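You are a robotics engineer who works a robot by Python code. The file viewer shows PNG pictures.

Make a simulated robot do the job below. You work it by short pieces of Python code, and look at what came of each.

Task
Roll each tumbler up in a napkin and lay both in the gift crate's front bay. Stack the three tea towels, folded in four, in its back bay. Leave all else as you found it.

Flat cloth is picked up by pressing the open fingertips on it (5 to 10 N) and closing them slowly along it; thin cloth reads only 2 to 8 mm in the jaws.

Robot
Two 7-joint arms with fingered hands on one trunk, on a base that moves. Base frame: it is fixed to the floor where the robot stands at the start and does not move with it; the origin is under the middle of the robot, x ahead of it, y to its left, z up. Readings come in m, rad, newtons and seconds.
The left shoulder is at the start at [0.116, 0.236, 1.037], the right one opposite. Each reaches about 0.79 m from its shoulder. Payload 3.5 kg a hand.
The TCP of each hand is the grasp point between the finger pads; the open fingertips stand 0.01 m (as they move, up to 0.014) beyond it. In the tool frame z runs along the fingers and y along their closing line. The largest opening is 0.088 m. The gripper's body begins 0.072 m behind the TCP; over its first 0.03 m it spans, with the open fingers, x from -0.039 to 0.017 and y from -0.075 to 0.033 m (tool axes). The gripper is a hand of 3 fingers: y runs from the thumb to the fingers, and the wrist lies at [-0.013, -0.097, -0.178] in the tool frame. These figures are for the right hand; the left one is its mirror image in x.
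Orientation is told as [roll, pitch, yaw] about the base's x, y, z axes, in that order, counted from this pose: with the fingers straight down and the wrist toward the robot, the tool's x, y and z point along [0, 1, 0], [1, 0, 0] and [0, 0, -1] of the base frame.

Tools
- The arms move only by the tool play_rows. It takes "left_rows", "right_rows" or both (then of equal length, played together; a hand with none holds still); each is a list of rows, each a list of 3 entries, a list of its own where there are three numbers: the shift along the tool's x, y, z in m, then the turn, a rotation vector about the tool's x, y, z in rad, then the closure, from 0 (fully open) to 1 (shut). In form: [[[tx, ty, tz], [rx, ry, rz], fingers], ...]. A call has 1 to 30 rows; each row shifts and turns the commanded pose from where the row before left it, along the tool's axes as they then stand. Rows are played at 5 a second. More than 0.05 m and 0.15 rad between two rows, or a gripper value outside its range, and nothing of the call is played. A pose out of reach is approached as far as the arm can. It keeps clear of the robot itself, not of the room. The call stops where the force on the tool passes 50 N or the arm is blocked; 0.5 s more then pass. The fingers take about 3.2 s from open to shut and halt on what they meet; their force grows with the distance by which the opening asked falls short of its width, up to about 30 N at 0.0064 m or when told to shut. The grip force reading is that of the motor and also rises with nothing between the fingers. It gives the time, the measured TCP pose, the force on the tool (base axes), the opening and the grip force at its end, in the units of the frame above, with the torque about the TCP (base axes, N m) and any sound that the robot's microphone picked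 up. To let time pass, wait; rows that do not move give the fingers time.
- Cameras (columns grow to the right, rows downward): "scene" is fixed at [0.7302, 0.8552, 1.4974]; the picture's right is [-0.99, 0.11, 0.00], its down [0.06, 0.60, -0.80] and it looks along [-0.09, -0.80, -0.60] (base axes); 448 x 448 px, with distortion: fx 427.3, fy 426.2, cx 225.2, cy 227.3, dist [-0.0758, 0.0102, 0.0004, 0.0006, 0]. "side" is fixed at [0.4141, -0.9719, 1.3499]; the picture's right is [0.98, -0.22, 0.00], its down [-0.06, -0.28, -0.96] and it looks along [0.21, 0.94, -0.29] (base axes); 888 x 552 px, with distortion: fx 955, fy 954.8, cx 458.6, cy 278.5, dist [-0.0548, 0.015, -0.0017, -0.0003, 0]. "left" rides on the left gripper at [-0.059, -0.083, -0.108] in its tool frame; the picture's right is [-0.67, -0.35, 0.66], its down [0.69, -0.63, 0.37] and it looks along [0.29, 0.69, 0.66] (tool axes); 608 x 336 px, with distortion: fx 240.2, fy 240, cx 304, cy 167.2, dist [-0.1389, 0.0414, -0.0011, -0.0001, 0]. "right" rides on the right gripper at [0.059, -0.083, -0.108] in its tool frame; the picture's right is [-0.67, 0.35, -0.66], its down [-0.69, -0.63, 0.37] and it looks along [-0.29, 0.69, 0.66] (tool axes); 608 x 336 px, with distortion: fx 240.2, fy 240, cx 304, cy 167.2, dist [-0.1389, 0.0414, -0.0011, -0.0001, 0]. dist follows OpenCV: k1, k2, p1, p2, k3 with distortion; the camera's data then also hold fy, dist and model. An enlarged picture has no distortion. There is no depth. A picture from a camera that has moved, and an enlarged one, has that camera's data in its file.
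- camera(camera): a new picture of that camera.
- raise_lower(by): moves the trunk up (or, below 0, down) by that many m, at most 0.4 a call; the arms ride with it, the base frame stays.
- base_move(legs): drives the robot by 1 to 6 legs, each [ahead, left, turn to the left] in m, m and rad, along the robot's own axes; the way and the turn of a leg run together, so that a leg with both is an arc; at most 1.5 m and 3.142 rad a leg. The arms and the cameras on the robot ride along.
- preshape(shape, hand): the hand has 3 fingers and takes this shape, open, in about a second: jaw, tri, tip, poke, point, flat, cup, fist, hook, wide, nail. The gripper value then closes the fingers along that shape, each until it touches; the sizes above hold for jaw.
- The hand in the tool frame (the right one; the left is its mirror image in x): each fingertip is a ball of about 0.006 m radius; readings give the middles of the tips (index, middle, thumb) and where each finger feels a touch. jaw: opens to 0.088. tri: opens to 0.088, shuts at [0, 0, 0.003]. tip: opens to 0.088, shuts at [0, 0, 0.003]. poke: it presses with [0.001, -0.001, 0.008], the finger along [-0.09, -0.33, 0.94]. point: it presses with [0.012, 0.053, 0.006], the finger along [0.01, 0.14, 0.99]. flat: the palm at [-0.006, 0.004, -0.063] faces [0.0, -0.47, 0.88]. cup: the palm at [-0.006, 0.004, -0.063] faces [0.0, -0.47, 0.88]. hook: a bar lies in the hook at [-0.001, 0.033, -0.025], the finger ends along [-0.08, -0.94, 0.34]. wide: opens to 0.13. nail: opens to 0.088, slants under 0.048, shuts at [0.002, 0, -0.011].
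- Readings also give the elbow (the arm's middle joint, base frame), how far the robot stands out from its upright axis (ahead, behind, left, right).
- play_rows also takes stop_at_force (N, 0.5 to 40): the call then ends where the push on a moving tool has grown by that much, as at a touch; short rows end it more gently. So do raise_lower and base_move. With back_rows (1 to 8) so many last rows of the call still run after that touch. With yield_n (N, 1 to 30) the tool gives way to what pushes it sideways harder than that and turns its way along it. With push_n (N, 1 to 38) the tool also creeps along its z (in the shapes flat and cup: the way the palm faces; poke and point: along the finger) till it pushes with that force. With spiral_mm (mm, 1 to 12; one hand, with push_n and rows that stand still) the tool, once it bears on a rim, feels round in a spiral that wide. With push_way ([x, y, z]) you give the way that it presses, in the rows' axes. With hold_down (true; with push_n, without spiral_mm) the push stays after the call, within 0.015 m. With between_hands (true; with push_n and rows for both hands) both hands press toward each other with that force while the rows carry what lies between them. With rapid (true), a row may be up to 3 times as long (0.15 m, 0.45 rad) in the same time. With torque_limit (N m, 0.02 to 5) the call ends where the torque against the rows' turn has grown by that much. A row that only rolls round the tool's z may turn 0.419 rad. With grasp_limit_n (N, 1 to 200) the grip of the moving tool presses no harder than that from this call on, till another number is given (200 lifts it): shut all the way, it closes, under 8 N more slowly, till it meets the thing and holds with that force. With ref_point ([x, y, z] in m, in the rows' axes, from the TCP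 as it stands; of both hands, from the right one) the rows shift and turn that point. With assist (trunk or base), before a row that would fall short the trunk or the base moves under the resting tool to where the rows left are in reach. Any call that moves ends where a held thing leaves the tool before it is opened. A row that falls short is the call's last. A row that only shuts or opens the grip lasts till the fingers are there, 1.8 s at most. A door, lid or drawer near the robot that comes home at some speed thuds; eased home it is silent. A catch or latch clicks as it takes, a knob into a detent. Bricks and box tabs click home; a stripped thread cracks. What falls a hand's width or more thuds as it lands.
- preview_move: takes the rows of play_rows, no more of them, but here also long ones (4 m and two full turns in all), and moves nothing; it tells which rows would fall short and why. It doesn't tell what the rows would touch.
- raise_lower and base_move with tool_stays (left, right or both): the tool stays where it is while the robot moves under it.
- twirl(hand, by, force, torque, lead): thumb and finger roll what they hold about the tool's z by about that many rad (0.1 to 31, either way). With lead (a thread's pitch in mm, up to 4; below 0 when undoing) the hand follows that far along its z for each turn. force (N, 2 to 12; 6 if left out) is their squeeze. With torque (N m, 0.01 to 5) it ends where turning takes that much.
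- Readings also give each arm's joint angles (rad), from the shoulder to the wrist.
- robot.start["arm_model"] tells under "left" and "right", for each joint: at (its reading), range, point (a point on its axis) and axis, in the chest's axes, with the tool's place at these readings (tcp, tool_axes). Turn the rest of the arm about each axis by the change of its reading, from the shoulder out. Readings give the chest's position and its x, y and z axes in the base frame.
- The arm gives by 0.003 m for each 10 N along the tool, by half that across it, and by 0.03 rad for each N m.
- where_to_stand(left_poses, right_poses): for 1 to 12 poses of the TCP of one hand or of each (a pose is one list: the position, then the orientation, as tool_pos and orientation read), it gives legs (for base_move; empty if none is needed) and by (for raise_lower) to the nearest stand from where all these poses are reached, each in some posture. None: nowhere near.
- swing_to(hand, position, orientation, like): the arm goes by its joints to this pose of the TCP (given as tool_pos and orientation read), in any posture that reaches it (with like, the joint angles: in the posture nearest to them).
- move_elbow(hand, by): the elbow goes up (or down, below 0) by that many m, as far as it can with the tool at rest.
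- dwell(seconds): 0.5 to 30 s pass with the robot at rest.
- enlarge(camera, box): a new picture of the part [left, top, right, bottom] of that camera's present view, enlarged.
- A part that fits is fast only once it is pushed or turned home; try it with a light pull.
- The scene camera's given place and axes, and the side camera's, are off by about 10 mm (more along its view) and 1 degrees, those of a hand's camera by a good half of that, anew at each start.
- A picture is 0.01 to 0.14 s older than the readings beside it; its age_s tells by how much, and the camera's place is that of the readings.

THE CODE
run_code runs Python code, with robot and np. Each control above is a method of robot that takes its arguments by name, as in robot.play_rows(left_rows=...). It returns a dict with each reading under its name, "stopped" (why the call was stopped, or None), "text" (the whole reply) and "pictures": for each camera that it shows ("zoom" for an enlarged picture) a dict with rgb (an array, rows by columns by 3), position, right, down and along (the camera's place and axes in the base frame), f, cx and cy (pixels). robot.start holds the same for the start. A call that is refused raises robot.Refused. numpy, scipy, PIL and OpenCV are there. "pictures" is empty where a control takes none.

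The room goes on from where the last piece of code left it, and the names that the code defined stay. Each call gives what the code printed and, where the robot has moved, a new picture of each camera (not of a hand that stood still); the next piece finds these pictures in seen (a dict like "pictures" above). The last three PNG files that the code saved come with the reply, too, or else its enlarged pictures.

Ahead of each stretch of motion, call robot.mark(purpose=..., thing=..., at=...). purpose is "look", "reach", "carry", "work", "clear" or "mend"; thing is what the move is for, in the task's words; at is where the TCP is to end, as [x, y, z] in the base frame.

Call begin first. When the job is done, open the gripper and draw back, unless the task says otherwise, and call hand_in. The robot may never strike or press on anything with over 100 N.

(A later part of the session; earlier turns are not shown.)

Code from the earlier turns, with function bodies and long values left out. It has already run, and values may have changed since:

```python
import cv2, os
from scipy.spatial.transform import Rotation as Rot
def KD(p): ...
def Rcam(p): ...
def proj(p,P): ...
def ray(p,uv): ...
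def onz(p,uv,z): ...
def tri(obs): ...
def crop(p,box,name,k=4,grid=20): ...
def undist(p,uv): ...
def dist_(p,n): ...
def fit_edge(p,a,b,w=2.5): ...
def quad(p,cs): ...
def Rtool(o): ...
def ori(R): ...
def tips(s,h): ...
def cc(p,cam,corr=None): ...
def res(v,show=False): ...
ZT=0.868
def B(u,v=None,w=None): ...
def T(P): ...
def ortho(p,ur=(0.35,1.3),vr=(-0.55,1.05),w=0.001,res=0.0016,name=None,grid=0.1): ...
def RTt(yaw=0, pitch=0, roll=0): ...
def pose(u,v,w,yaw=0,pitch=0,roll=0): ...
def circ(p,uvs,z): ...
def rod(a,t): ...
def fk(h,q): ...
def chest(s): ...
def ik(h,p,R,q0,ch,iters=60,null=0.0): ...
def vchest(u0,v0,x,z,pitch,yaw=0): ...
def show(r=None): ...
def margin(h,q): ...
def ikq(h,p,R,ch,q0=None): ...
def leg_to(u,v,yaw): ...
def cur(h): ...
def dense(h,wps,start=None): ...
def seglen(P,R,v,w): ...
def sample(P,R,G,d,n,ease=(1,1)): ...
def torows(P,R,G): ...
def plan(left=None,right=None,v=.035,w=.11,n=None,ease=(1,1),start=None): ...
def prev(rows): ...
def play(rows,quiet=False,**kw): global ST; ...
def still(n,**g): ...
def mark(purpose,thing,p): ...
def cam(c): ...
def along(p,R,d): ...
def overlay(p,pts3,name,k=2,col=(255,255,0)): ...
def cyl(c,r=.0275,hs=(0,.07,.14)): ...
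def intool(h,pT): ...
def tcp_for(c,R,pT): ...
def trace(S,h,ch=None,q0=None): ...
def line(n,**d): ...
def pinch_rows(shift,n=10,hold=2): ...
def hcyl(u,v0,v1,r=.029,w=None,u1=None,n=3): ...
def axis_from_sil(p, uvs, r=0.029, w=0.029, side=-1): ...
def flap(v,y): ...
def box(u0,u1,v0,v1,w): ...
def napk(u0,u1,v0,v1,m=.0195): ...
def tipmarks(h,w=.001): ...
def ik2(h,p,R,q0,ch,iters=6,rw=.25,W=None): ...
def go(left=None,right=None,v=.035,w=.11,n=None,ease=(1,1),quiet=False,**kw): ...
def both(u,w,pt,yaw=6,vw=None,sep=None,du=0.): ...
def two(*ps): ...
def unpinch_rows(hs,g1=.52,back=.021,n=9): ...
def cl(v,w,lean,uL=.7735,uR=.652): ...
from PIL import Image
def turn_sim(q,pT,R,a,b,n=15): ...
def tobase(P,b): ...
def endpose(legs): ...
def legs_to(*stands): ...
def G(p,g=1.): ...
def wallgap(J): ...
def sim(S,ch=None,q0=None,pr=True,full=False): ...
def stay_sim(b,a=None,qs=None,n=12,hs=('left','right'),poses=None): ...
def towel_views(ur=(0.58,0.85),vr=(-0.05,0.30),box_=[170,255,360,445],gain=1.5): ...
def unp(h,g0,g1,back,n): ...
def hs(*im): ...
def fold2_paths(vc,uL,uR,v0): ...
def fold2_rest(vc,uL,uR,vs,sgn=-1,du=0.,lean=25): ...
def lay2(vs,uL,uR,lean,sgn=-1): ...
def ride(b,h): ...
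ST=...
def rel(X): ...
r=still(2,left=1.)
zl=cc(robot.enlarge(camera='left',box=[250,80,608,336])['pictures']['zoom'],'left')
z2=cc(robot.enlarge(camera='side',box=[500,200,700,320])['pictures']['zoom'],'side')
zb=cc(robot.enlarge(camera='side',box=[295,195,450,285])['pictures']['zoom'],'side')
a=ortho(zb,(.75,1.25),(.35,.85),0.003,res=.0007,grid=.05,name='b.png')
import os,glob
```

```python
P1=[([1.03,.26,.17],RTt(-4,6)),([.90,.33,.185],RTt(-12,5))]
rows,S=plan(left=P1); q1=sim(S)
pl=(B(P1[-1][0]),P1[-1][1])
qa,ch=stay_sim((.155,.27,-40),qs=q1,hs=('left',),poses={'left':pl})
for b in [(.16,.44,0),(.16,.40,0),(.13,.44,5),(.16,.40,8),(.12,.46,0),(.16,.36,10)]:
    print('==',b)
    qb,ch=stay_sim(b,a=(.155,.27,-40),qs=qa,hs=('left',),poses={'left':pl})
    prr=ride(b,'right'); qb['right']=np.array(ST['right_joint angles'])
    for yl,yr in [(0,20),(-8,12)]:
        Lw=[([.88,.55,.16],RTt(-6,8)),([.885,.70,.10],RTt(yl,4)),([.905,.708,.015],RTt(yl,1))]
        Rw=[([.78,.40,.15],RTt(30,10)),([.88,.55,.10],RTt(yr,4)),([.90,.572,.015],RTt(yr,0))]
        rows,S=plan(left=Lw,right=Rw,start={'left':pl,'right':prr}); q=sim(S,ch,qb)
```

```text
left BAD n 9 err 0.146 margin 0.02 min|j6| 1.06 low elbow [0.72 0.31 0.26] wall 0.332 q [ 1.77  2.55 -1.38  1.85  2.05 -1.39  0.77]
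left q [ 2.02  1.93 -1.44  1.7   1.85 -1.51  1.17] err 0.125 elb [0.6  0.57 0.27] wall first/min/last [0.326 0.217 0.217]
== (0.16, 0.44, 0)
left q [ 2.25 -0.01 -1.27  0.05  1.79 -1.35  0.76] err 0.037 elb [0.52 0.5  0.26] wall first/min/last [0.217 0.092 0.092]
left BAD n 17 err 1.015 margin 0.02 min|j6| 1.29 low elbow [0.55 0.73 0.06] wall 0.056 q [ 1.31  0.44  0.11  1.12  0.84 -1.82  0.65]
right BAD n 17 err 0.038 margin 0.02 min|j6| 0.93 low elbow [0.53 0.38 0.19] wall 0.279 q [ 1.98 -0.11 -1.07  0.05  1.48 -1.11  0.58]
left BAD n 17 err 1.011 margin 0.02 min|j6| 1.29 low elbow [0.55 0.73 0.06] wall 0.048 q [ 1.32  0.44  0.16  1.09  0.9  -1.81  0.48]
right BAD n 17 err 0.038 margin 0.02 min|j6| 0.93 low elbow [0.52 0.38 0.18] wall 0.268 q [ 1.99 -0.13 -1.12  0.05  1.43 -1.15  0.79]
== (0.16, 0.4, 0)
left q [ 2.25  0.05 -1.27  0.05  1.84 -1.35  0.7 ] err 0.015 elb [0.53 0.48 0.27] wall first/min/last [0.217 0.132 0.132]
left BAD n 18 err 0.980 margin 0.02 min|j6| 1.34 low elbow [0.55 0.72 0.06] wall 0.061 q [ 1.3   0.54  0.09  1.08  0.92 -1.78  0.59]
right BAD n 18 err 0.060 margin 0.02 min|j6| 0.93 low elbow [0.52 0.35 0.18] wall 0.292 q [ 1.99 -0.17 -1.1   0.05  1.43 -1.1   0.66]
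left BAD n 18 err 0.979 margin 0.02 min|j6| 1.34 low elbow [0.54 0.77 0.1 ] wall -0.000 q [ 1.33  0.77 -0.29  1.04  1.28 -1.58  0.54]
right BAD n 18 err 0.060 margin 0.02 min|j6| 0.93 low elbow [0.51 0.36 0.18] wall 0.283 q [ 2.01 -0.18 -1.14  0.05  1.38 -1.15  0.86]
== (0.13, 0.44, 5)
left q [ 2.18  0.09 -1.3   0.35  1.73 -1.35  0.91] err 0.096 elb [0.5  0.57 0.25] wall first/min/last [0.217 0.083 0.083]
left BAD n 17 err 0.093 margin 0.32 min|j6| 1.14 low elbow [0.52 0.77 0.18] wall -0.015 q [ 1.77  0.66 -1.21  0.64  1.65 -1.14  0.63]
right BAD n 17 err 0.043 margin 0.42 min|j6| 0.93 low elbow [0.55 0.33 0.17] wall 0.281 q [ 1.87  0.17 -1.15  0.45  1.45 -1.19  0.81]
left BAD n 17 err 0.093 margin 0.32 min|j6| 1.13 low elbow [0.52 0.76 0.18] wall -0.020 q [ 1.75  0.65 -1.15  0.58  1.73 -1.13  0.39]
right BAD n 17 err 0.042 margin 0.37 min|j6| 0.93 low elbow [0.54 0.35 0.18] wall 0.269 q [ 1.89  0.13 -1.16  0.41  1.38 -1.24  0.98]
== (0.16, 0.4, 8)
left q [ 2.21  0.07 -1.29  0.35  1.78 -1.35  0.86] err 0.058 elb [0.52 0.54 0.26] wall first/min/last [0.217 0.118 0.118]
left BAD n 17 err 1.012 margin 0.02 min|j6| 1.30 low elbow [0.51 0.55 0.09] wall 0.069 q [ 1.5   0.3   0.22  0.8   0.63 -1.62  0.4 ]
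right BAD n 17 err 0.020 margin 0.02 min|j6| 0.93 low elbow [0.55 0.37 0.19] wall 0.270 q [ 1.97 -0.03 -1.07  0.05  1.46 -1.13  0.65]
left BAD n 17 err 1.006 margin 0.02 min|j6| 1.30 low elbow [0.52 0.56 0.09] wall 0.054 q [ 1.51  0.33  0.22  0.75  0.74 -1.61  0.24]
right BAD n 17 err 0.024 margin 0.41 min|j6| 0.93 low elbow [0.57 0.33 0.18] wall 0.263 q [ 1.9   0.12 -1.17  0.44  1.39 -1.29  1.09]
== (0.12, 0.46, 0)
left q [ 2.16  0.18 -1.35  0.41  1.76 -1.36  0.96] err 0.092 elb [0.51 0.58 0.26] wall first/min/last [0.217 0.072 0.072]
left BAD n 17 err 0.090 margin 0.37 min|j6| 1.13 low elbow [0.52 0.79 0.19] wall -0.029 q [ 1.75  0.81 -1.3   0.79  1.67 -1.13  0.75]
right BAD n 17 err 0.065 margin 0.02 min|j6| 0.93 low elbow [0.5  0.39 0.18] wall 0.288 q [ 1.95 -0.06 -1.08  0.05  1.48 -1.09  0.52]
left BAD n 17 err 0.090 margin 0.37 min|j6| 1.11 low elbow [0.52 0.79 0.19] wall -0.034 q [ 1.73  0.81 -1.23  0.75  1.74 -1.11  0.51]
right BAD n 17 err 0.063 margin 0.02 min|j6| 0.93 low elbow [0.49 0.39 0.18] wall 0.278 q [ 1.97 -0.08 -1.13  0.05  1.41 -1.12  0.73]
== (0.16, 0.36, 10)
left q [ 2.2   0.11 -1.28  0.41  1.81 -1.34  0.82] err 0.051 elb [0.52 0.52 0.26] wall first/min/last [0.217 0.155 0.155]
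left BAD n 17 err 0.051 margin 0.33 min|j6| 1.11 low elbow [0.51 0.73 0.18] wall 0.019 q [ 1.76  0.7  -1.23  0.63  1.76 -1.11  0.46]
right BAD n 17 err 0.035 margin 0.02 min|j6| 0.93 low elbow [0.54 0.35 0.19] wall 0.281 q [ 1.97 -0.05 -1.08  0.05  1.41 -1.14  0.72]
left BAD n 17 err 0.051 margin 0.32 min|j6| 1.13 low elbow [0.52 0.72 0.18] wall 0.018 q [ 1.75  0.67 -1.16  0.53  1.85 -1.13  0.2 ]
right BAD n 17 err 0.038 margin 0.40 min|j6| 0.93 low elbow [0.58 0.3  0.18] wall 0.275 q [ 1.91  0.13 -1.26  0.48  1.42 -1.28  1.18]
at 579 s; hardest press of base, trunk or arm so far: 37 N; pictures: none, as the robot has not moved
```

```python
def ride2(a,b,pose):
    p,R=pose; pT=T(p); Rz=Rot.from_euler('z',b[2]-a[2],degrees=True).as_matrix()
    return B(Rz@(pT-[a[0],a[1],0])+[b[0],b[1],0]),Rz@R
def elbow_sim(h,q,pose,ch,dz):
    q=np.array(q); p,R=pose; q,e,J=ik2(h,p,R,q,ch); z0=J[3][2]
    for i in range(200):
        x,Rx,P,A=fk(h,q); Jm=np.r_[np.cross(A,x-P).T,A.T]; nv=np.linalg.svd(Jm)[2][-1]
        c=[ik2(h,p,R,q+s*.02*nv,ch) for s in(1,-1)]; c.sort(key=lambda t:-np.sign(dz)*t[2][3][2])
        if (c[0][2][3][2]-J[3][2])*np.sign(dz)<=1e-5 or c[0][1]>.002: break
        q,e,J=c[0]
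        if abs(J[3][2]-z0)>=abs(dz): break
    print('elbow',T(J[3]).round(3),q.round(2),'wall %.3f'%wallgap(J)); return q
P1=[([1.03,.21,.165],RTt(-6,6)),([.89,.19,.18],RTt(-20,6))]
rows,S=plan(left=P1); q1=sim(S)
pl=(B(P1[-1][0]),P1[-1][1])
qa,ch=stay_sim((.155,.21,-40),qs=q1,hs=('left',),poses={'left':pl})
a0=(.17,.23,0)
qb,ch=stay_sim(a0,a=(.155,.21,-40),qs=qa,hs=('left',),poses={'left':pl})
qb['right']=np.array(ST['right_joint angles'])
for b in [(.18,.47,4),(.18,.45,6),(.18,.49,0),(.17,.44,10)]:
    print('==',b); ch=vchest(b[0],b[1],.058,1.04,16.4,b[2])
    pl2=ride2(a0,b,pl); prr=ride(b,'right'); print(T(pl2[0]),T(prr[0]))
    for dz in (0,.04):
        qq=dict(qb)
        if dz: qq['left']=elbow_sim('left',qb['left'],pl2,ch,dz)
        yl,yr=0,22
        Lw=[([.88,.60,.16],RTt(-6,8)),([.88,.70,.10],RTt(yl,6)),([.905,.708,.015],RTt(yl,1))]
        Rw=[([.79,.42,.135],RTt(35,12)),([.865,.545,.09],RTt(yr,7)),([.90,.572,.015],RTt(yr,0))]
        rows,S=plan(left=Lw,right=Rw,start={'left':pl2,'right':prr}); q=sim(S,ch,qq)
```

```text
left BAD n 9 err 0.034 margin 0.02 min|j6| 1.10 low elbow [0.72 0.31 0.26] wall 0.356 q [ 1.5   2.55 -1.22  1.94  2.   -1.18  0.96]
left q [ 1.55  1.76 -0.88  1.7   1.82 -1.56  1.22] err 0.025 elb [0.64 0.47 0.26] wall first/min/last [0.351 0.306 0.306]
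left q [ 2.04  0.39 -0.96  0.77  1.57 -1.5   0.91] err 0.000 elb [0.58 0.42 0.25] wall first/min/last [0.306 0.301 0.301]
== (0.18, 0.47, 4)
[0.901  0.4803 0.18  ] [0.6973 0.2631 0.1507]
left BAD n 14 err 0.000 margin 0.74 min|j6| 1.37 low elbow [0.55 0.85 0.16] wall -0.068 q [ 1.59  0.84 -1.    1.17  1.44 -1.37  1.02]
right ok n 14 err 0.000 margin 0.42 min|j6| 0.93 low elbow [0.61 0.32 0.17] wall 0.267 q [ 1.83  0.28 -1.1   0.72  1.45 -1.29  0.91]
elbow [0.564 0.692 0.29 ] [ 2.2   0.46 -1.44  0.78  1.91 -1.27  0.87] wall 0.054
left BAD n 14 err 0.000 margin 0.74 min|j6| 1.02 low elbow [0.55 0.85 0.23] wall -0.028 q [ 1.9   0.91 -1.61  1.18  1.68 -1.02  1.03]
right ok n 14 err 0.000 margin 0.42 min|j6| 0.93 low elbow [0.61 0.32 0.17] wall 0.267 q [ 1.83  0.28 -1.1   0.72  1.45 -1.29  0.91]
== (0.18, 0.45, 6)
[0.9002 0.4855 0.18  ] [0.7043 0.2612 0.1507]
left BAD n 14 err 0.000 margin 0.74 min|j6| 1.35 low elbow [0.54 0.83 0.16] wall -0.068 q [ 1.61  0.8  -0.99  1.11  1.45 -1.35  0.94]
right ok n 14 err 0.000 margin 0.42 min|j6| 0.93 low elbow [0.61 0.32 0.17] wall 0.267 q [ 1.84  0.28 -1.1   0.71  1.44 -1.3   0.94]
elbow [0.556 0.685 0.29 ] [ 2.2   0.46 -1.44  0.78  1.91 -1.27  0.87] wall 0.071
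left BAD n 14 err 0.000 margin 0.74 min|j6| 1.02 low elbow [0.54 0.83 0.23] wall -0.028 q [ 1.89  0.88 -1.58  1.11  1.71 -1.02  0.94]
right ok n 14 err 0.000 margin 0.42 min|j6| 0.93 low elbow [0.61 0.32 0.17] wall 0.267 q [ 1.84  0.28 -1.1   0.71  1.44 -1.3   0.94]
== (0.18, 0.49, 0)
[0.9  0.45 0.18] [0.6816 0.2475 0.1507]
left BAD n 15 err 0.000 margin 0.74 min|j6| 1.40 low elbow [0.56 0.87 0.16] wall -0.068 q [ 1.56  0.94 -1.    1.29  1.44 -1.4   1.12]
right ok n 15 err 0.000 margin 0.42 min|j6| 0.93 low elbow [0.59 0.34 0.18] wall 0.267 q [ 1.87  0.19 -1.1   0.59  1.48 -1.24  0.79]
elbow [0.579 0.685 0.29 ] [ 2.2   0.46 -1.44  0.78  1.91 -1.27  0.87] wall 0.042
left BAD n 15 err 0.000 margin 0.74 min|j6| 1.03 low elbow [0.56 0.87 0.24] wall -0.030 q [ 1.91  1.01 -1.64  1.29  1.64 -1.03  1.13]
right ok n 15 err 0.000 margin 0.42 min|j6| 0.93 low elbow [0.59 0.34 0.18] wall 0.267 q [ 1.87  0.19 -1.1   0.59  1.48 -1.24  0.79]
== (0.17, 0.44, 10)
[0.886  0.5256 0.18  ] [0.7061 0.2883 0.1507]
left BAD n 14 err 0.000 margin 0.74 min|j6| 1.29 low elbow [0.53 0.8  0.16] wall -0.060 q [ 1.68  0.64 -0.99  0.87  1.45 -1.29  0.79]
right ok n 14 err 0.000 margin 0.42 min|j6| 0.93 low elbow [0.62 0.31 0.17] wall 0.267 q [ 1.8   0.37 -1.09  0.76  1.43 -1.32  0.98]
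elbow [0.529 0.701 0.29 ] [ 2.2   0.46 -1.44  0.78  1.91 -1.27  0.87] wall 0.075
left BAD n 14 err 0.000 margin 0.74 min|j6| 1.03 low elbow [0.53 0.8  0.21] wall -0.021 q [ 1.88  0.7  -1.53  0.88  1.78 -1.03  0.78]
right ok n 14 err 0.000 margin 0.42 min|j6| 0.93 low elbow [0.62 0.31 0.17] wall 0.267 q [ 1.8   0.37 -1.09  0.76  1.43 -1.32  0.98]
at 579 s; hardest press of base, trunk or arm so far: 37 N; pictures: none, as the robot has not moved
```

```python
P1=[([1.03,.19,.16],RTt(-8,6)),([.905,.14,.16],RTt(-22,4))]
rows,S=plan(left=P1); q1=sim(S)
print(robot.preview_move(left_rows=rows['left'])['text'][:300])
pl=(B(P1[-1][0]),P1[-1][1])
qa,ch=stay_sim((.155,.21,-40),qs=q1,hs=('left',),poses={'left':pl})
a0=(.16,.22,-17)
qb,ch=stay_sim(a0,a=(.155,.21,-40),qs=qa,hs=('left',),poses={'left':pl})
qb['right']=np.array(ST['right_joint angles'])
for b in [(.17,.38,14),(.17,.37,16),(.165,.39,14)]:
    print('==',b); ch=vchest(b[0],b[1],.058,1.04,16.4,b[2])
    pl2=ride2(a0,b,pl); prr=ride(b,'right'); print(T(pl2[0]),T(prr[0]))
    _,_,J=ik2('left',pl2[0],pl2[1],qb['left'],ch); print('elbow',T(J[3]).round(3),'gap',round(wallgap(J),3))
    for dz in (0,.03):
        qq=dict(qb)
        if dz: qq['left']=elbow_sim('left',qb['left'],pl2,ch,dz)
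        yl,yr=10,28
        Lw=[([.88,.69,.125],RTt(yl,6)),([.892,.703,.08],RTt(yl,5)),([.905,.708,.015],RTt(yl,1))]
        Rw=[([.79,.42,.135],RTt(42,12)),([.87,.55,.08],RTt(yr,7)),([.90,.572,.015],RTt(yr,0))]
        rows,S=plan(left=Lw,right=Rw,start={'left':pl2,'right':prr}); q=sim(S,ch,qq)
```

```text
left ok n 9 err 0.000 margin 0.10 min|j6| 1.11 low elbow [0.72 0.31 0.26] wall 0.385 q [ 1.34  2.47 -1.14  1.88  1.98 -1.11  1.01]
every row is in reach
left fingertips at the last pose, as now bent (base frame): [[0.814, 0.476, 1.028], [0.814, 0.491, 1.028], [0.744, 0.48, 1.024]]
left q [ 1.47  1.53 -0.74  1.57  1.75 -1.68  1.23] err 0.000 elb [0.67 0.42 0.23] wall first/min/last [0.386 0.346 0.349]
left q [ 1.83  0.75 -0.86  1.08  1.55 -1.67  1.08] err 0.000 elb [0.64 0.4  0.22] wall first/min/last [0.349 0.349 0.355]
== (0.17, 0.38, 14)
[0.8498 0.6951 0.16  ] [0.7154 0.266  0.1507]
elbow [0.489 0.782 0.22 ] gap -0.001
left BAD n 14 err 0.000 margin 0.58 min|j6| 1.28 low elbow [0.52 0.73 0.17] wall -0.001 q [ 1.72  0.51 -0.92  0.62  1.36 -1.28  0.76]
right ok n 14 err 0.000 margin 0.42 min|j6| 0.93 low elbow [0.62 0.31 0.18] wall 0.276 q [ 1.84  0.28 -1.07  0.55  1.45 -1.25  0.8 ]
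elbow [0.479 0.787 0.251] [ 1.95  0.82 -1.15  1.08  1.69 -1.51  1.07] wall 0.015
left BAD n 14 err 0.000 margin 0.59 min|j6| 1.19 low elbow [0.52 0.73 0.18] wall 0.012 q [ 1.79  0.55 -1.17  0.62  1.54 -1.19  0.77]
right ok n 14 err 0.000 margin 0.42 min|j6| 0.93 low elbow [0.62 0.31 0.18] wall 0.276 q [ 1.84  0.28 -1.07  0.55  1.45 -1.25  0.8 ]
== (0.17, 0.37, 16)
[0.8384 0.7087 0.16  ] [0.7191 0.2751 0.1507]
elbow [0.475 0.782 0.22 ] gap -0.002
left BAD n 14 err 0.000 margin 0.38 min|j6| 1.21 low elbow [0.51 0.71 0.18] wall -0.002 q [ 1.79  0.4  -0.9   0.41  1.37 -1.21  0.62]
right ok n 14 err 0.000 margin 0.42 min|j6| 0.93 low elbow [0.62 0.3  0.17] wall 0.276 q [ 1.82  0.32 -1.07  0.61  1.44 -1.27  0.85]
elbow [0.465 0.788 0.251] [ 1.95  0.82 -1.15  1.08  1.69 -1.51  1.07] wall 0.015
left ok n 14 err 0.000 margin 0.38 min|j6| 1.15 low elbow [0.51 0.7  0.18] wall 0.015 q [ 1.82  0.43 -1.14  0.41  1.57 -1.15  0.62]
right ok n 14 err 0.000 margin 0.42 min|j6| 0.93 low elbow [0.62 0.3  0.17] wall 0.276 q [ 1.82  0.32 -1.07  0.61  1.44 -1.27  0.85]
== (0.165, 0.39, 14)
[0.8448 0.7051 0.16  ] [0.7104 0.276  0.1507]
elbow [0.484 0.792 0.22 ] gap -0.01
left BAD n 14 err 0.000 margin 0.52 min|j6| 1.26 low elbow [0.52 0.72 0.17] wall -0.010 q [ 1.75  0.47 -0.92  0.55  1.35 -1.26  0.74]
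right ok n 14 err 0.000 margin 0.42 min|j6| 0.93 low elbow [0.61 0.31 0.18] wall 0.276 q [ 1.83  0.31 -1.06  0.58  1.45 -1.26  0.79]
elbow [0.474 0.797 0.251] [ 1.95  0.82 -1.15  1.08  1.69 -1.51  1.07] wall 0.009
left BAD n 14 err 0.000 margin 0.52 min|j6| 1.18 low elbow [0.51 0.73 0.18] wall 0.009 q [ 1.8   0.5  -1.17  0.55  1.54 -1.18  0.75]
right ok n 14 err 0.000 margin 0.42 min|j6| 0.93 low elbow [0.61 0.31 0.18] wall 0.276 q [ 1.83  0.31 -1.06  0.58  1.45 -1.26  0.79]
at 579 s; hardest press of base, trunk or arm so far: 37 N; pictures: scene, side
```

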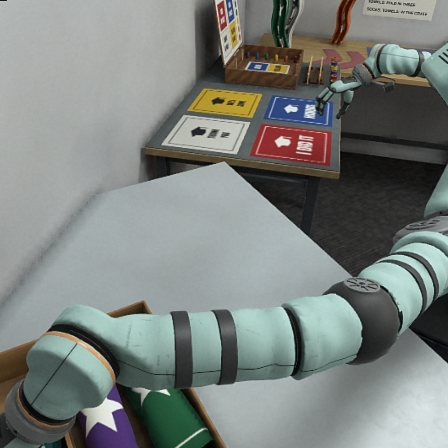

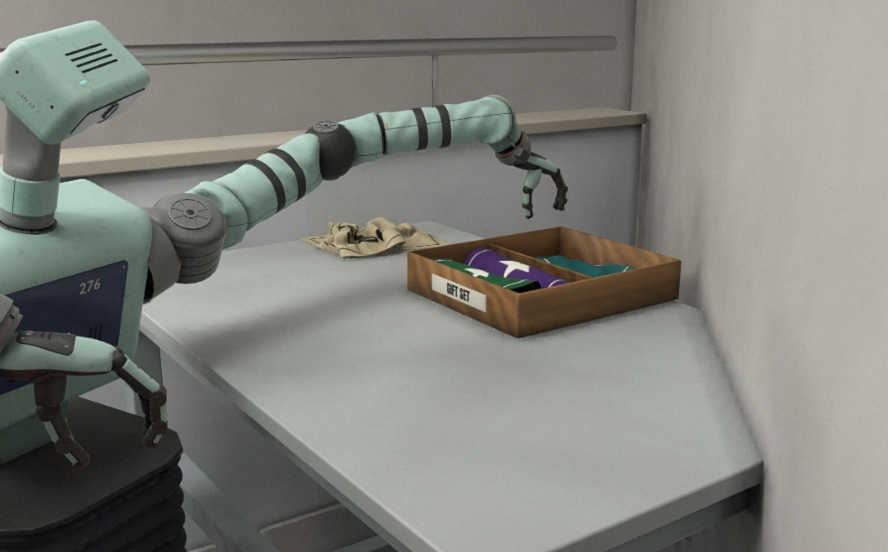

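```python
mark('clear','teal tea towel',[.905,.14,.16])
go(left=P1,v=.04,quiet=True)
qa,ch=stay_sim((.155,.22,-40),hs=('left',))
a0=(.16,.25,-9)
qb,ch=stay_sim(a0,a=(.155,.22,-40),qs=qa,hs=('left',))
mark('reach','beige tea towel',[.90,.58,.16])
ST=robot.base_move(legs=legs_to((.155,.22,-40),a0),tool_stays='left'); show()
b=(.17,.38,14); ch=vchest(b[0],b[1],.058,1.04,16.4,b[2]); pl2=ride(b,'left')
_,_,J=ik2('left',pl2[0],pl2[1],ST['left_joint angles'],ch); print(T(pl2[0]),'elbow',T(J[3]).round(3),'gap',round(wallgap(J),3))
```

```text
left q [ 1.5   1.51 -0.77  1.56  1.74 -1.68  1.24] err 0.000 elb [0.67 0.43 0.23] wall first/min/last [0.383 0.343 0.346]
left q [ 2.01  0.37 -0.9   0.59  1.48 -1.49  0.84] err 0.000 elb [0.59 0.37 0.24] wall first/min/last [0.346 0.302 0.302]
t 590.4 stopped: None
left T [0.9069 0.1372 0.1607] z [ 0.06 -0.03 -1.  ] y [ 0.92 -0.38  0.07] F [-0.1  0.9  1.7] w 0.0554 ff 0.1 q [ 2.01  0.36 -0.88  0.58  1.46 -1.5   0.84] elb [0.6  0.37 0.24]
right T [ 0.6185 -0.0728  0.1505] z [ 0.21  0.15 -0.97] y [0.78 0.56 0.26] F [-0.3 -0.8  1.4] w 0.0432 ff 0.0 q [ 1.19  1.82 -0.58  2.11  2.25 -0.91  0.16] elb [ 0.25 -0.29  0.26]
base [0.1649 0.2491] -9.2 chest [0.2204 0.2391 0.1726] pitch 16.4 [-0.127, 0.328]
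hardest press of base, trunk or arm so far : 37 N
stops so far : 3
[0.8959 0.5699 0.1607] elbow [0.524 0.662 0.24 ] gap 0.118
at 590 s; hardest press of base, trunk or arm so far: 37 N; pictures: scene, right, left, side
```

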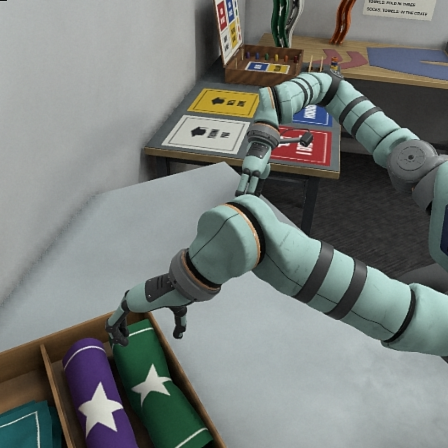

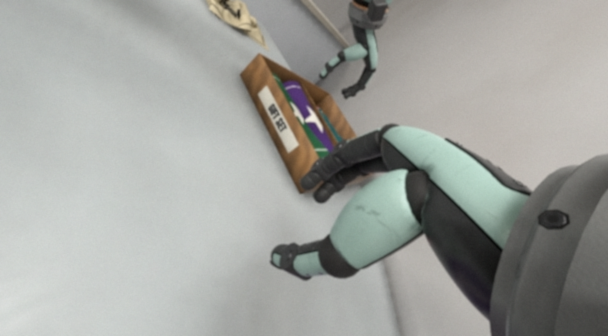

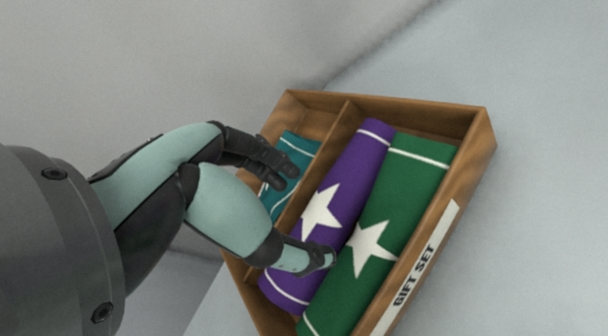

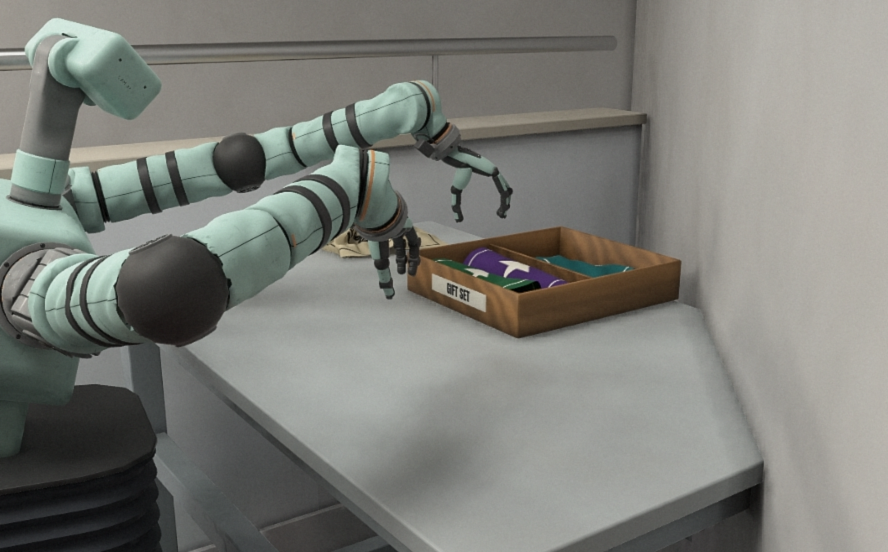

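```python
ST=robot.base_move(legs=legs_to((.168,.38,14))); show()
pl=cam('left');pr=cam('right'); PL0,PR0=pl,pr
a=ortho(pl,(.78,1.2),(.42,.82),.003,res=.0007,grid=.05);b=ortho(pr,(.78,1.2),(.42,.82),.003,res=.0007,grid=.05)
Image.fromarray(np.hstack([a,b])).save('a.png')
```

```text
t 592.6 stopped: None
left T [0.8948 0.5689 0.1605] z [ 0.07  0.   -1.  ] y [1.   0.02 0.07] F [-1.4  0.8  1.8] w 0.0554 ff 0.0 q [ 2.01  0.36 -0.88  0.58  1.46 -1.5   0.84] elb [0.52 0.66 0.24]
right T [0.7119 0.2628 0.1503] z [ 0.13  0.22 -0.97] y [0.5  0.83 0.26] F [-0.9  0.2  0.8] w 0.0432 ff 0.1 q [ 1.19  1.82 -0.58  2.11  2.26 -0.91  0.16] elb [ 0.46 -0.08  0.26]
base [0.167  0.3783] 13.8 chest [0.2232 0.3936 0.1725] pitch 16.4 [-0.127, 0.328]
hardest press of base, trunk or arm so far : 37 N
stops so far : 3
at 593 s; hardest press of base, trunk or arm so far: 37 N; pictures: scene, right, left, side, a.png
```

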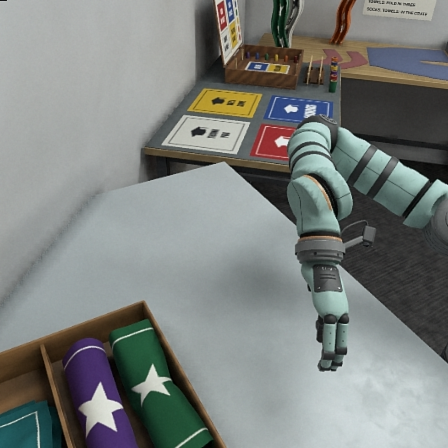

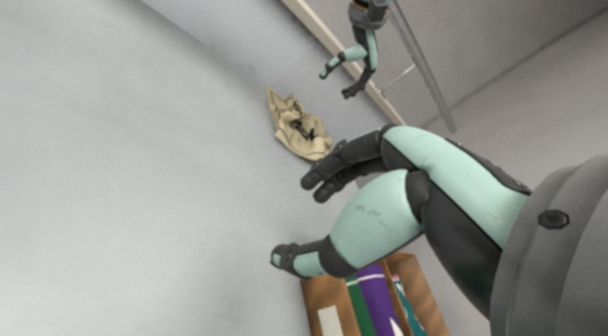

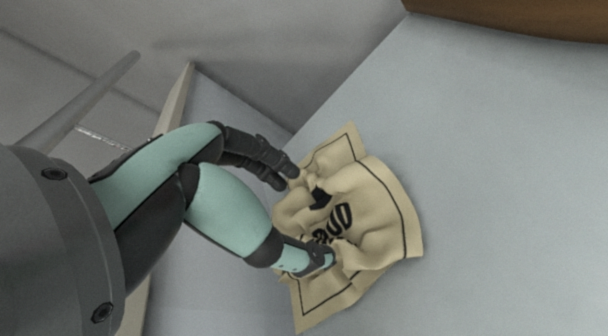

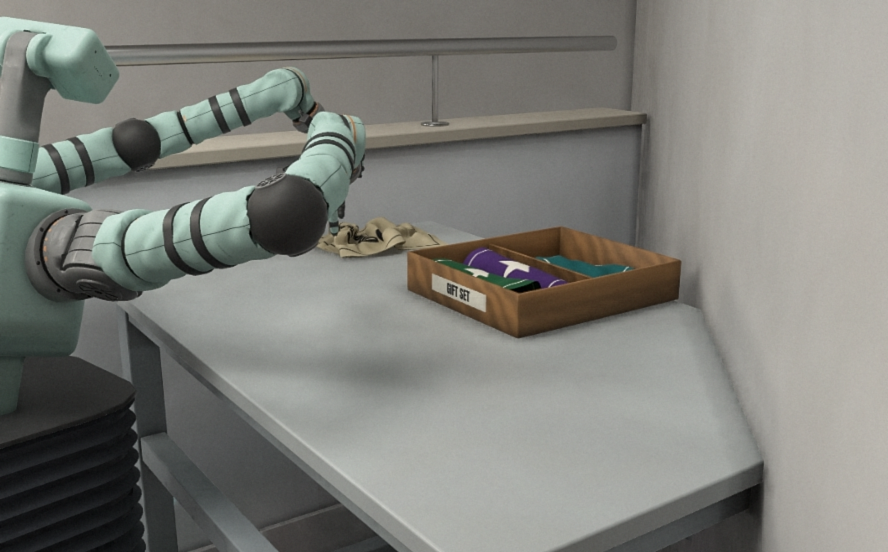

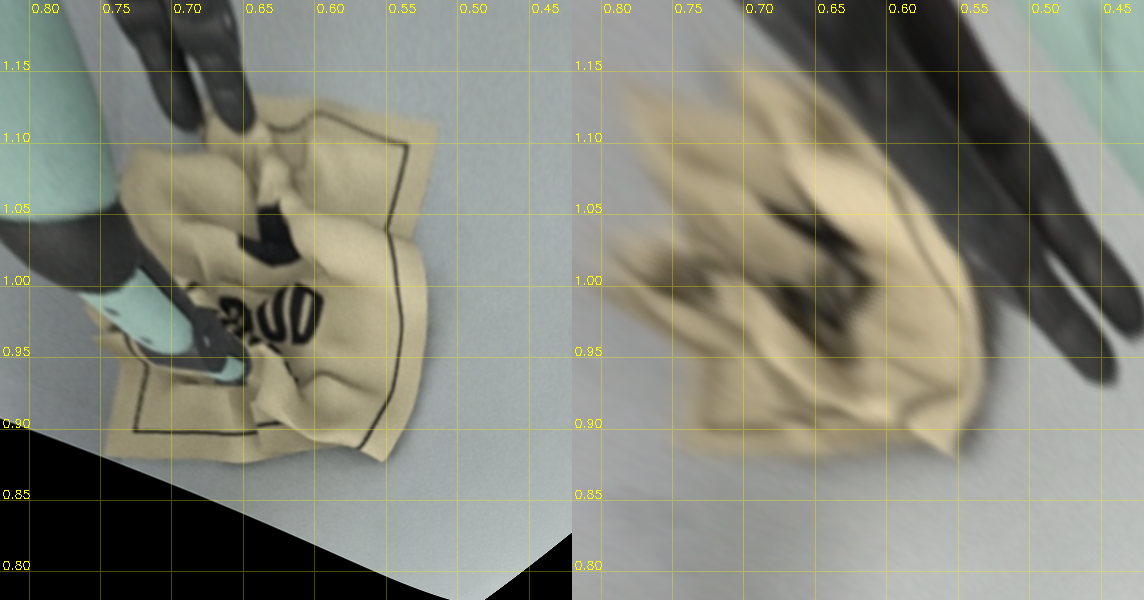

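```python
zl=cc(robot.enlarge(camera='left',box=[280,190,450,336])['pictures']['zoom'],'left'); Image.fromarray(zl['rgb']).save('a.png')
zr=cc(robot.enlarge(camera='right',box=[250,80,350,170])['pictures']['zoom'],'right'); Image.fromarray(zr['rgb']).save('b.png')
zl2=cc(robot.enlarge(camera='left',box=[335,215,435,300])['pictures']['zoom'],'left'); Image.fromarray(zl2['rgb']).save('c.png')
```

```text
at 593 s; hardest press of base, trunk or arm so far: 37 N; pictures: a.png, b.png, c.png
```

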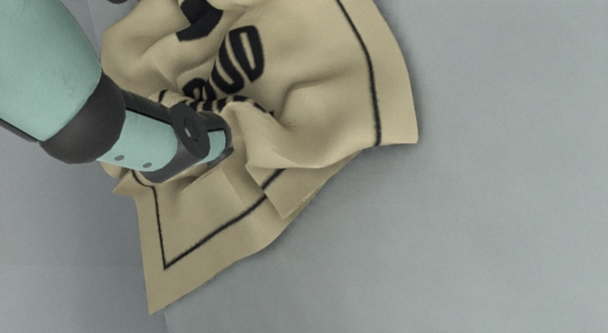

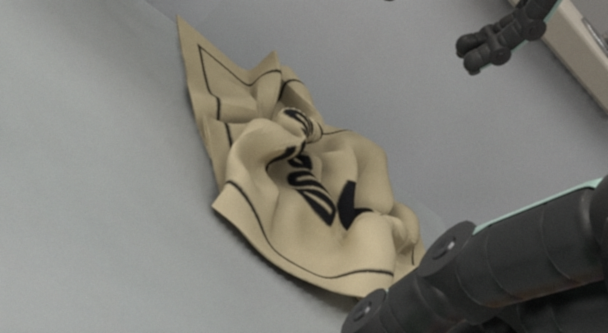

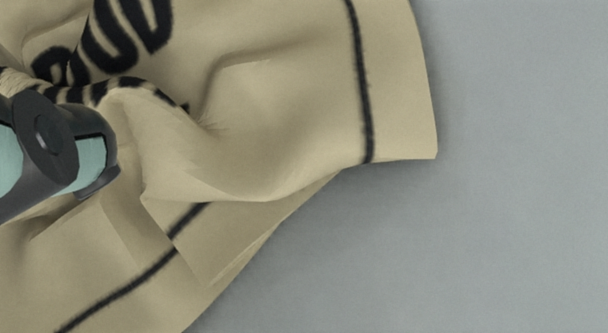

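```python
im=zb['rgb'][230:400,130:480]; Image.fromarray(np.clip(cv2.resize(im,None,fx=3,fy=3,interpolation=cv2.INTER_CUBIC)*1.5,0,255).astype('u1')).save('a.png')
for nm,obs in [('fold tip',[(zb,(261,373)),(zl,(417,142)),(zr,(212,206))]),('left corner',[(zb,(20,264)),(zl,(149,316)),(zr,(178,14))]),('line corner',[(zb,(83,268)),(zl,(165,268)),(zr,(199,45))]),('line at fold',[(zb,(255,328)),(zl,(378,146)),(zr,(226,182))]),('bump',[(zb,(228,262)),(zl,(247,165))])]:
    X,e=tri([(a,np.array(b,float)) for a,b in obs]); print(nm,T(X).round(3),np.round(e,1))
a=ortho(zl,(.85,1.02),(.50,.78),.003,res=.0003,grid=.02,name='b.png')
zr2=cc(robot.enlarge(camera='right',box=[265,115,325,165])['pictures']['zoom'],'right'); Image.fromarray(zr2['rgb']).save('c.png')
```

```text
fold tip [0.877 0.552 0.004] [5.3 2.7 5.1]
left corner [0.882 0.746 0.003] [5.6 4.2 5.2]
line corner [0.898 0.725 0.003] [6.6 2.  4.9]
line at fold [0.882 0.566 0.015] [2.  3.4 3.9]
bump [0.908 0.633 0.021] [2.  1.4]
at 593 s; hardest press of base, trunk or arm so far: 37 N; pictures: a.png, b.png, c.png
```

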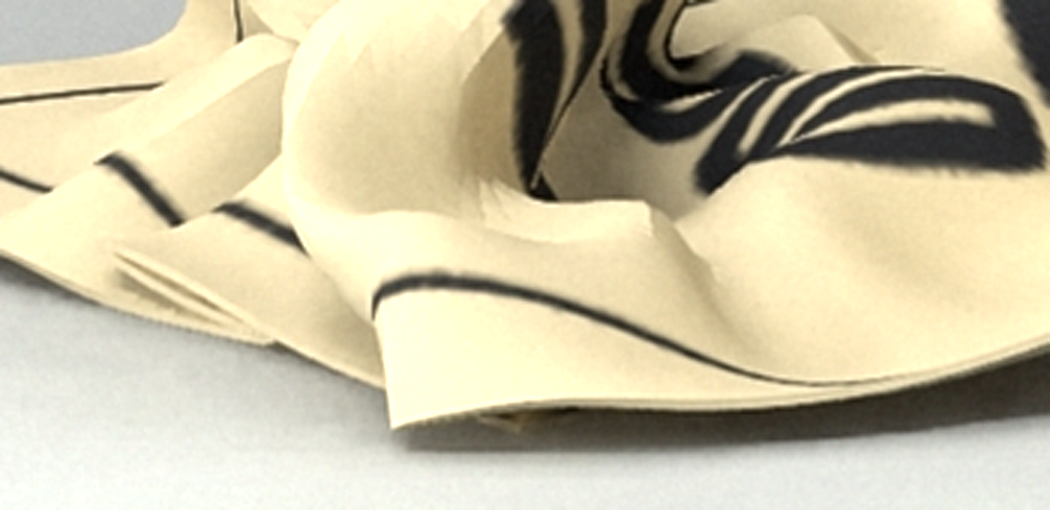

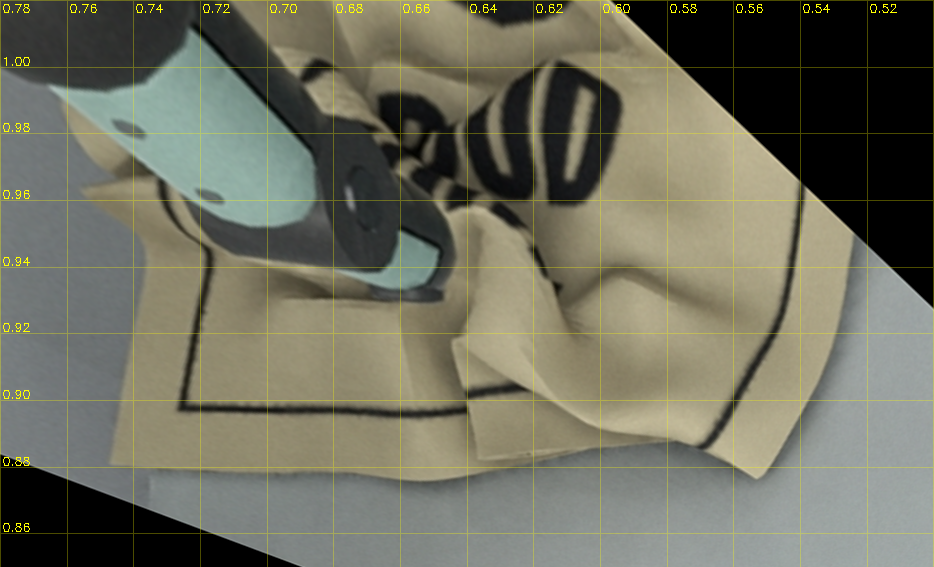

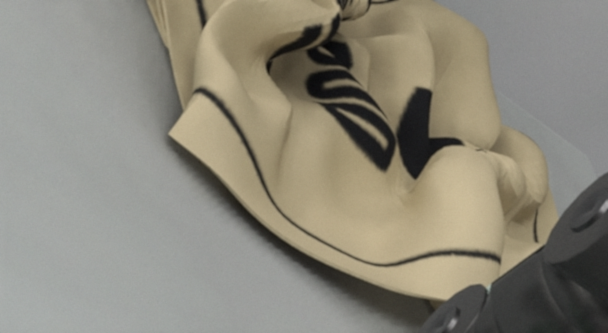

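```python
print(T(onz(zb,np.array([[303,373.]]),ZT+.001)).round(3))
for yl,yr in [(5,15),(8,22),(12,28)]:
  for dz in (0,.03):
    qq={'left':np.array(ST['left_joint angles'])}
    if dz: qq['left']=elbow_sim('left',qq['left'],cur('left'),chest(ST),dz)
    Lw=[([.895,.655,.135],RTt(yl,6)),([.903,.708,.075],RTt(yl,4),.6),([.912,.712,.0135],RTt(yl,1),.6)]
    Rw=[([.79,.42,.13],RTt(42,12)),([.885,.563,.075],RTt(yr,6),.54),([.914,.579,.016],RTt(yr,0.3),.54)]
    rows,S=plan(left=Lw,right=Rw); print(yl,yr,dz); q=sim(S,q0=qq)
```

```text
[[0.891 0.551 0.001]]
5 15 0
left ok n 14 err 0.000 margin 0.31 min|j6| 1.18 low elbow [0.52 0.71 0.18] wall 0.033 q [ 1.78  0.42 -0.87  0.35  1.41 -1.18  0.46]
right BAD n 14 err 0.014 margin 0.21 min|j6| 0.92 low elbow [0.59 0.34 0.18] wall 0.253 q [ 1.9   0.16 -1.12  0.35  1.38 -1.27  1.  ]
elbow [0.513 0.661 0.272] [ 2.14  0.43 -1.41  0.59  1.89 -1.31  0.83] wall 0.126
5 15 0.03
left ok n 14 err 0.000 margin 0.32 min|j6| 1.07 low elbow [0.52 0.7  0.19] wall 0.039 q [ 1.86  0.46 -1.38  0.35  1.86 -1.07  0.45]
right BAD n 14 err 0.014 margin 0.21 min|j6| 0.92 low elbow [0.59 0.34 0.18] wall 0.253 q [ 1.9   0.16 -1.12  0.35  1.38 -1.27  1.  ]
8 22 0
left ok n 14 err 0.000 margin 0.34 min|j6| 1.19 low elbow [0.52 0.7  0.18] wall 0.034 q [ 1.78  0.42 -0.89  0.38  1.39 -1.19  0.55]
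right BAD n 14 err 0.012 margin 0.22 min|j6| 0.92 low elbow [0.6  0.34 0.18] wall 0.263 q [ 1.88  0.18 -1.08  0.35  1.41 -1.22  0.82]
elbow [0.513 0.661 0.272] [ 2.14  0.43 -1.41  0.59  1.89 -1.31  0.83] wall 0.126
8 22 0.03
left ok n 14 err 0.000 margin 0.35 min|j6| 1.07 low elbow [0.52 0.7  0.19] wall 0.042 q [ 1.86  0.46 -1.41  0.38  1.83 -1.07  0.55]
right BAD n 14 err 0.012 margin 0.22 min|j6| 0.92 low elbow [0.6  0.34 0.18] wall 0.263 q [ 1.88  0.18 -1.08  0.35  1.41 -1.22  0.82]
12 28 0
left ok n 14 err 0.000 margin 0.36 min|j6| 1.21 low elbow [0.52 0.7  0.18] wall 0.038 q [ 1.78  0.42 -0.92  0.39  1.36 -1.21  0.66]
right BAD n 14 err 0.012 margin 0.26 min|j6| 0.92 low elbow [0.6  0.33 0.18] wall 0.273 q [ 1.87  0.19 -1.05  0.35  1.45 -1.19  0.67]
elbow [0.513 0.661 0.272] [ 2.14  0.43 -1.41  0.59  1.89 -1.31  0.83] wall 0.126
12 28 0.03
left ok n 14 err 0.000 margin 0.36 min|j6| 1.08 low elbow [0.52 0.7  0.19] wall 0.046 q [ 1.87  0.46 -1.45  0.4   1.81 -1.08  0.66]
right BAD n 14 err 0.012 margin 0.26 min|j6| 0.92 low elbow [0.6  0.33 0.18] wall 0.273 q [ 1.87  0.19 -1.05  0.35  1.45 -1.19  0.67]
at 593 s; hardest press of base, trunk or arm so far: 37 N; pictures: none, as the robot has not moved
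```

```python
for b in [(.18,.385,14),(.18,.39,14),(.178,.385,15.5)]:
    ch=vchest(b[0],b[1],.058,1.04,16.4,b[2]); stt={h:ride(b,h) for h in('left','right')}
    yl,yr=8,22
    Lw=[([.90,.665,.135],RTt(yl,6)),([.907,.708,.075],RTt(yl,4),.6),([.912,.712,.0135],RTt(yl,1),.6)]
    Rw=[([.80,.43,.13],RTt(42,12)),([.885,.56,.075],RTt(yr,6),.54),([.911,.577,.016],RTt(yr,0.3),.54)]
    rows,S=plan(left=Lw,right=Rw,start=stt); print(b); q=sim(S,ch)
```

```text
(0.18, 0.385, 14)
left ok n 14 err 0.000 margin 0.57 min|j6| 1.28 low elbow [0.52 0.74 0.16] wall 0.017 q [ 1.71  0.53 -0.91  0.66  1.37 -1.28  0.74]
right ok n 14 err 0.000 margin 0.42 min|j6| 0.93 low elbow [0.62 0.32 0.18] wall 0.262 q [ 1.85  0.26 -1.1   0.54  1.41 -1.28  0.95]
(0.18, 0.39, 14)
left ok n 14 err 0.000 margin 0.57 min|j6| 1.28 low elbow [0.52 0.74 0.16] wall 0.014 q [ 1.71  0.52 -0.91  0.67  1.36 -1.28  0.75]
right ok n 14 err 0.000 margin 0.42 min|j6| 0.93 low elbow [0.63 0.32 0.18] wall 0.262 q [ 1.84  0.29 -1.1   0.6   1.41 -1.3   0.97]
(0.178, 0.385, 15.5)
left ok n 14 err 0.000 margin 0.48 min|j6| 1.24 low elbow [0.52 0.72 0.17] wall 0.030 q [ 1.75  0.44 -0.91  0.52  1.37 -1.24  0.65]
right ok n 14 err 0.000 margin 0.42 min|j6| 0.93 low elbow [0.63 0.31 0.18] wall 0.262 q [ 1.83  0.33 -1.1   0.63  1.41 -1.31  1.  ]
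at 593 s; hardest press of base, trunk or arm so far: 37 N; pictures: none, as the robot has not moved
```

```python
mark('reach','beige tea towel',[.912,.712,.0135])
ST=robot.base_move(legs=legs_to((.177,.383,15.3))); print(ST['stopped'])
yl,yr=8,22
Lw=[([.90,.665,.135],RTt(yl,6)),([.906,.708,.06],RTt(yl,3),.6)]
Rw=[([.80,.43,.13],RTt(42,12)),([.895,.567,.06],RTt(yr,4),.54)]
go(left=Lw,right=Rw,v=.035)
pl=cam('left');pr=cam('right')
a=ortho(pl,(.84,1.02),(.62,.80),.003,res=.0004,grid=.02);b=ortho(pr,(.84,1.02),(.50,.68),.006,res=.0004,grid=.02)
Image.fromarray(np.hstack([a,b])).save('a.png')
```

```text
None
left ok n 12 err 0.000 margin 0.56 min|j6| 1.33 low elbow [0.51 0.74 0.18] wall 0.030 q [ 1.78  0.52 -0.9   0.68  1.39 -1.33  0.76]
right ok n 12 err 0.000 margin 0.42 min|j6| 0.92 low elbow [0.65 0.27 0.19] wall 0.280 q [ 1.83  0.48 -1.1   0.94  1.39 -1.42  1.19]
t 597.5 stopped: None
left T [0.9039 0.7097 0.0592] z [ 0.06  0.01 -1.  ] y [0.99 0.14 0.06] F [-0.1 -0.4  2.5] w 0.036 ff 0.0 q [ 1.76  0.53 -0.87  0.72  1.36 -1.34  0.78] elb [0.51 0.74 0.18]
right T [0.8953 0.5676 0.0604] z [ 0.07  0.02 -1.  ] y [0.93 0.37 0.07] F [0.5 0.5 0.6] w 0.0418 ff 0.1 q [ 1.83  0.48 -1.09  0.95  1.39 -1.43  1.19] elb [0.64 0.27 0.19]
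base [0.1763 0.3856] 15.6 chest [0.2335 0.4015 0.1725] pitch 16.5 [-0.127, 0.328]
left joints allow a turn about the tool's z of : [0.349, -0.524]
right joints allow a turn about the tool's z of : [0.698, -0.873]
hardest press of base, trunk or arm so far : 37 N
stops so far : 3
at 598 s; hardest press of base, trunk or arm so far: 37 N; pictures: scene, right, left, side, a.png
```

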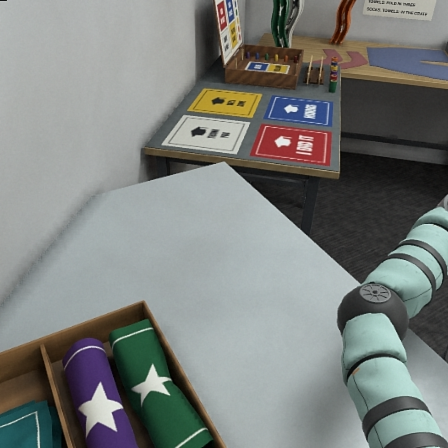

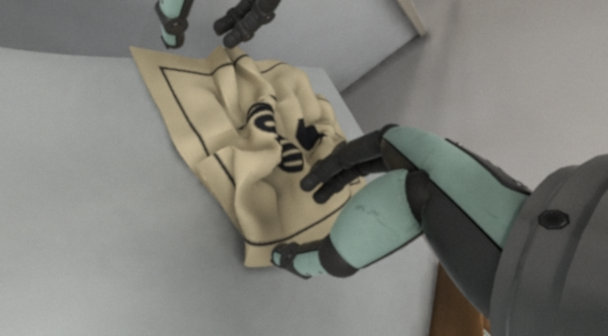

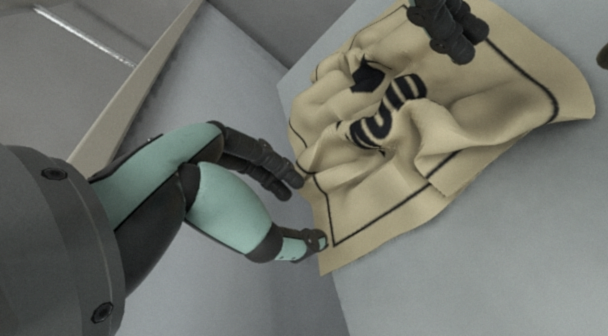

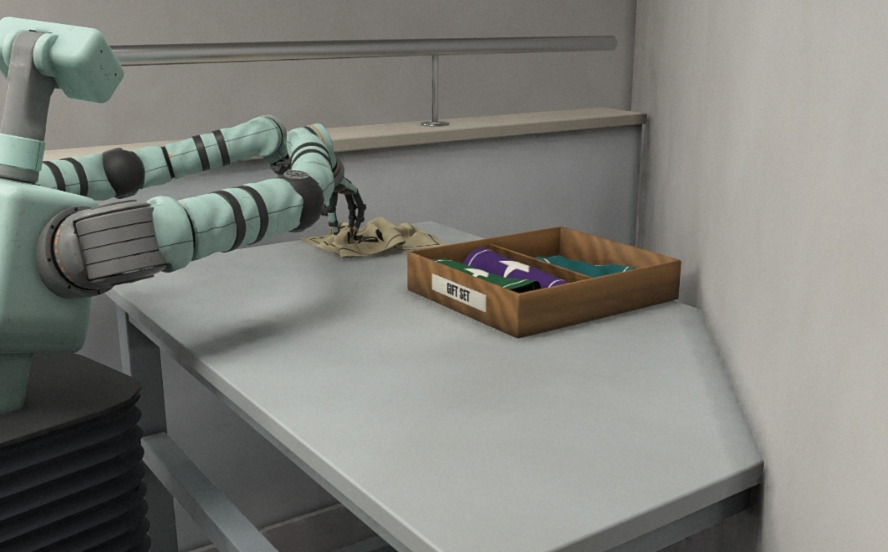

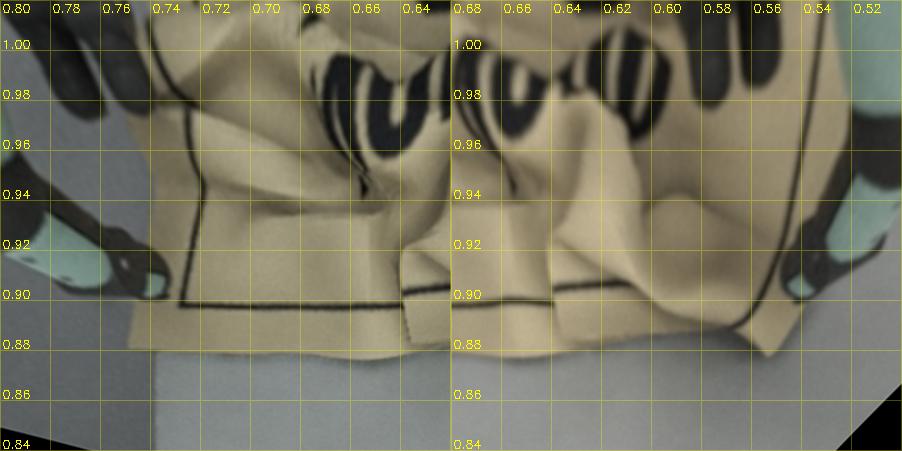

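```python
go(left=[([.910,.713,.0135],RTt(yl,1),.6)],right=[([.908,.577,.016],RTt(yr,.3),.54)],v=.02,quiet=True)
mark('work','beige tea towel',[.91,.713,.011])
play(still(6,left=.6,right=.54),push_n=9.5,quiet=True)
print([ (h,T(tips(ST,h)).round(3),np.round(ST[h+'_contact_force'],1)) for h in('left','right')])
play(pinch_rows({'left':0,'right':0},n=11),push_n=9.5)
```

```text
[('left', array([[0.93 , 0.71 , 0.009],
       [0.929, 0.724, 0.009],
       [0.884, 0.709, 0.008]]), array([ 0.3, -0.3,  9.3])), ('right', array([[0.93 , 0.591, 0.008],
       [0.935, 0.578, 0.007],
       [0.882, 0.566, 0.008]]), array([ 1. , -0.3,  9.8]))]
t 607.1 stopped: None
left T [0.9078 0.712  0.0098] z [ 0.02 -0.   -1.  ] y [0.99 0.14 0.02] F [-1.6 -1.  10.3] w 0.0043 ff 30.0 q [ 1.74  0.44 -0.86  0.52  1.33 -1.23  0.64] elb [0.52 0.72 0.16]
right T [0.9058 0.5764 0.0095] z [ 0.01  0.01 -1.  ] y [0.93 0.38 0.01] F [-0.1 -0.3  9.5] w 0.0035 ff 30.0 q [ 1.8   0.34 -1.08  0.68  1.36 -1.3   1.02] elb [0.63 0.31 0.17]
base [0.1763 0.3856] 15.6 chest [0.2299 0.4003 0.1729] pitch 16.3 [-0.127, 0.328]
left_mean force : [-0.73, -0.85, 9.18]
right_mean force : [0.36, 0.36, 9.12]
left joints allow a turn about the tool's z of : [0.175, -0.349]
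right joints allow a turn about the tool's z of : [0.349, -0.524]
hardest press of base, trunk or arm so far : 37 N
stops so far : 3
at 607 s; hardest press of base, trunk or arm so far: 37 N; pictures: scene, right, left, side
```

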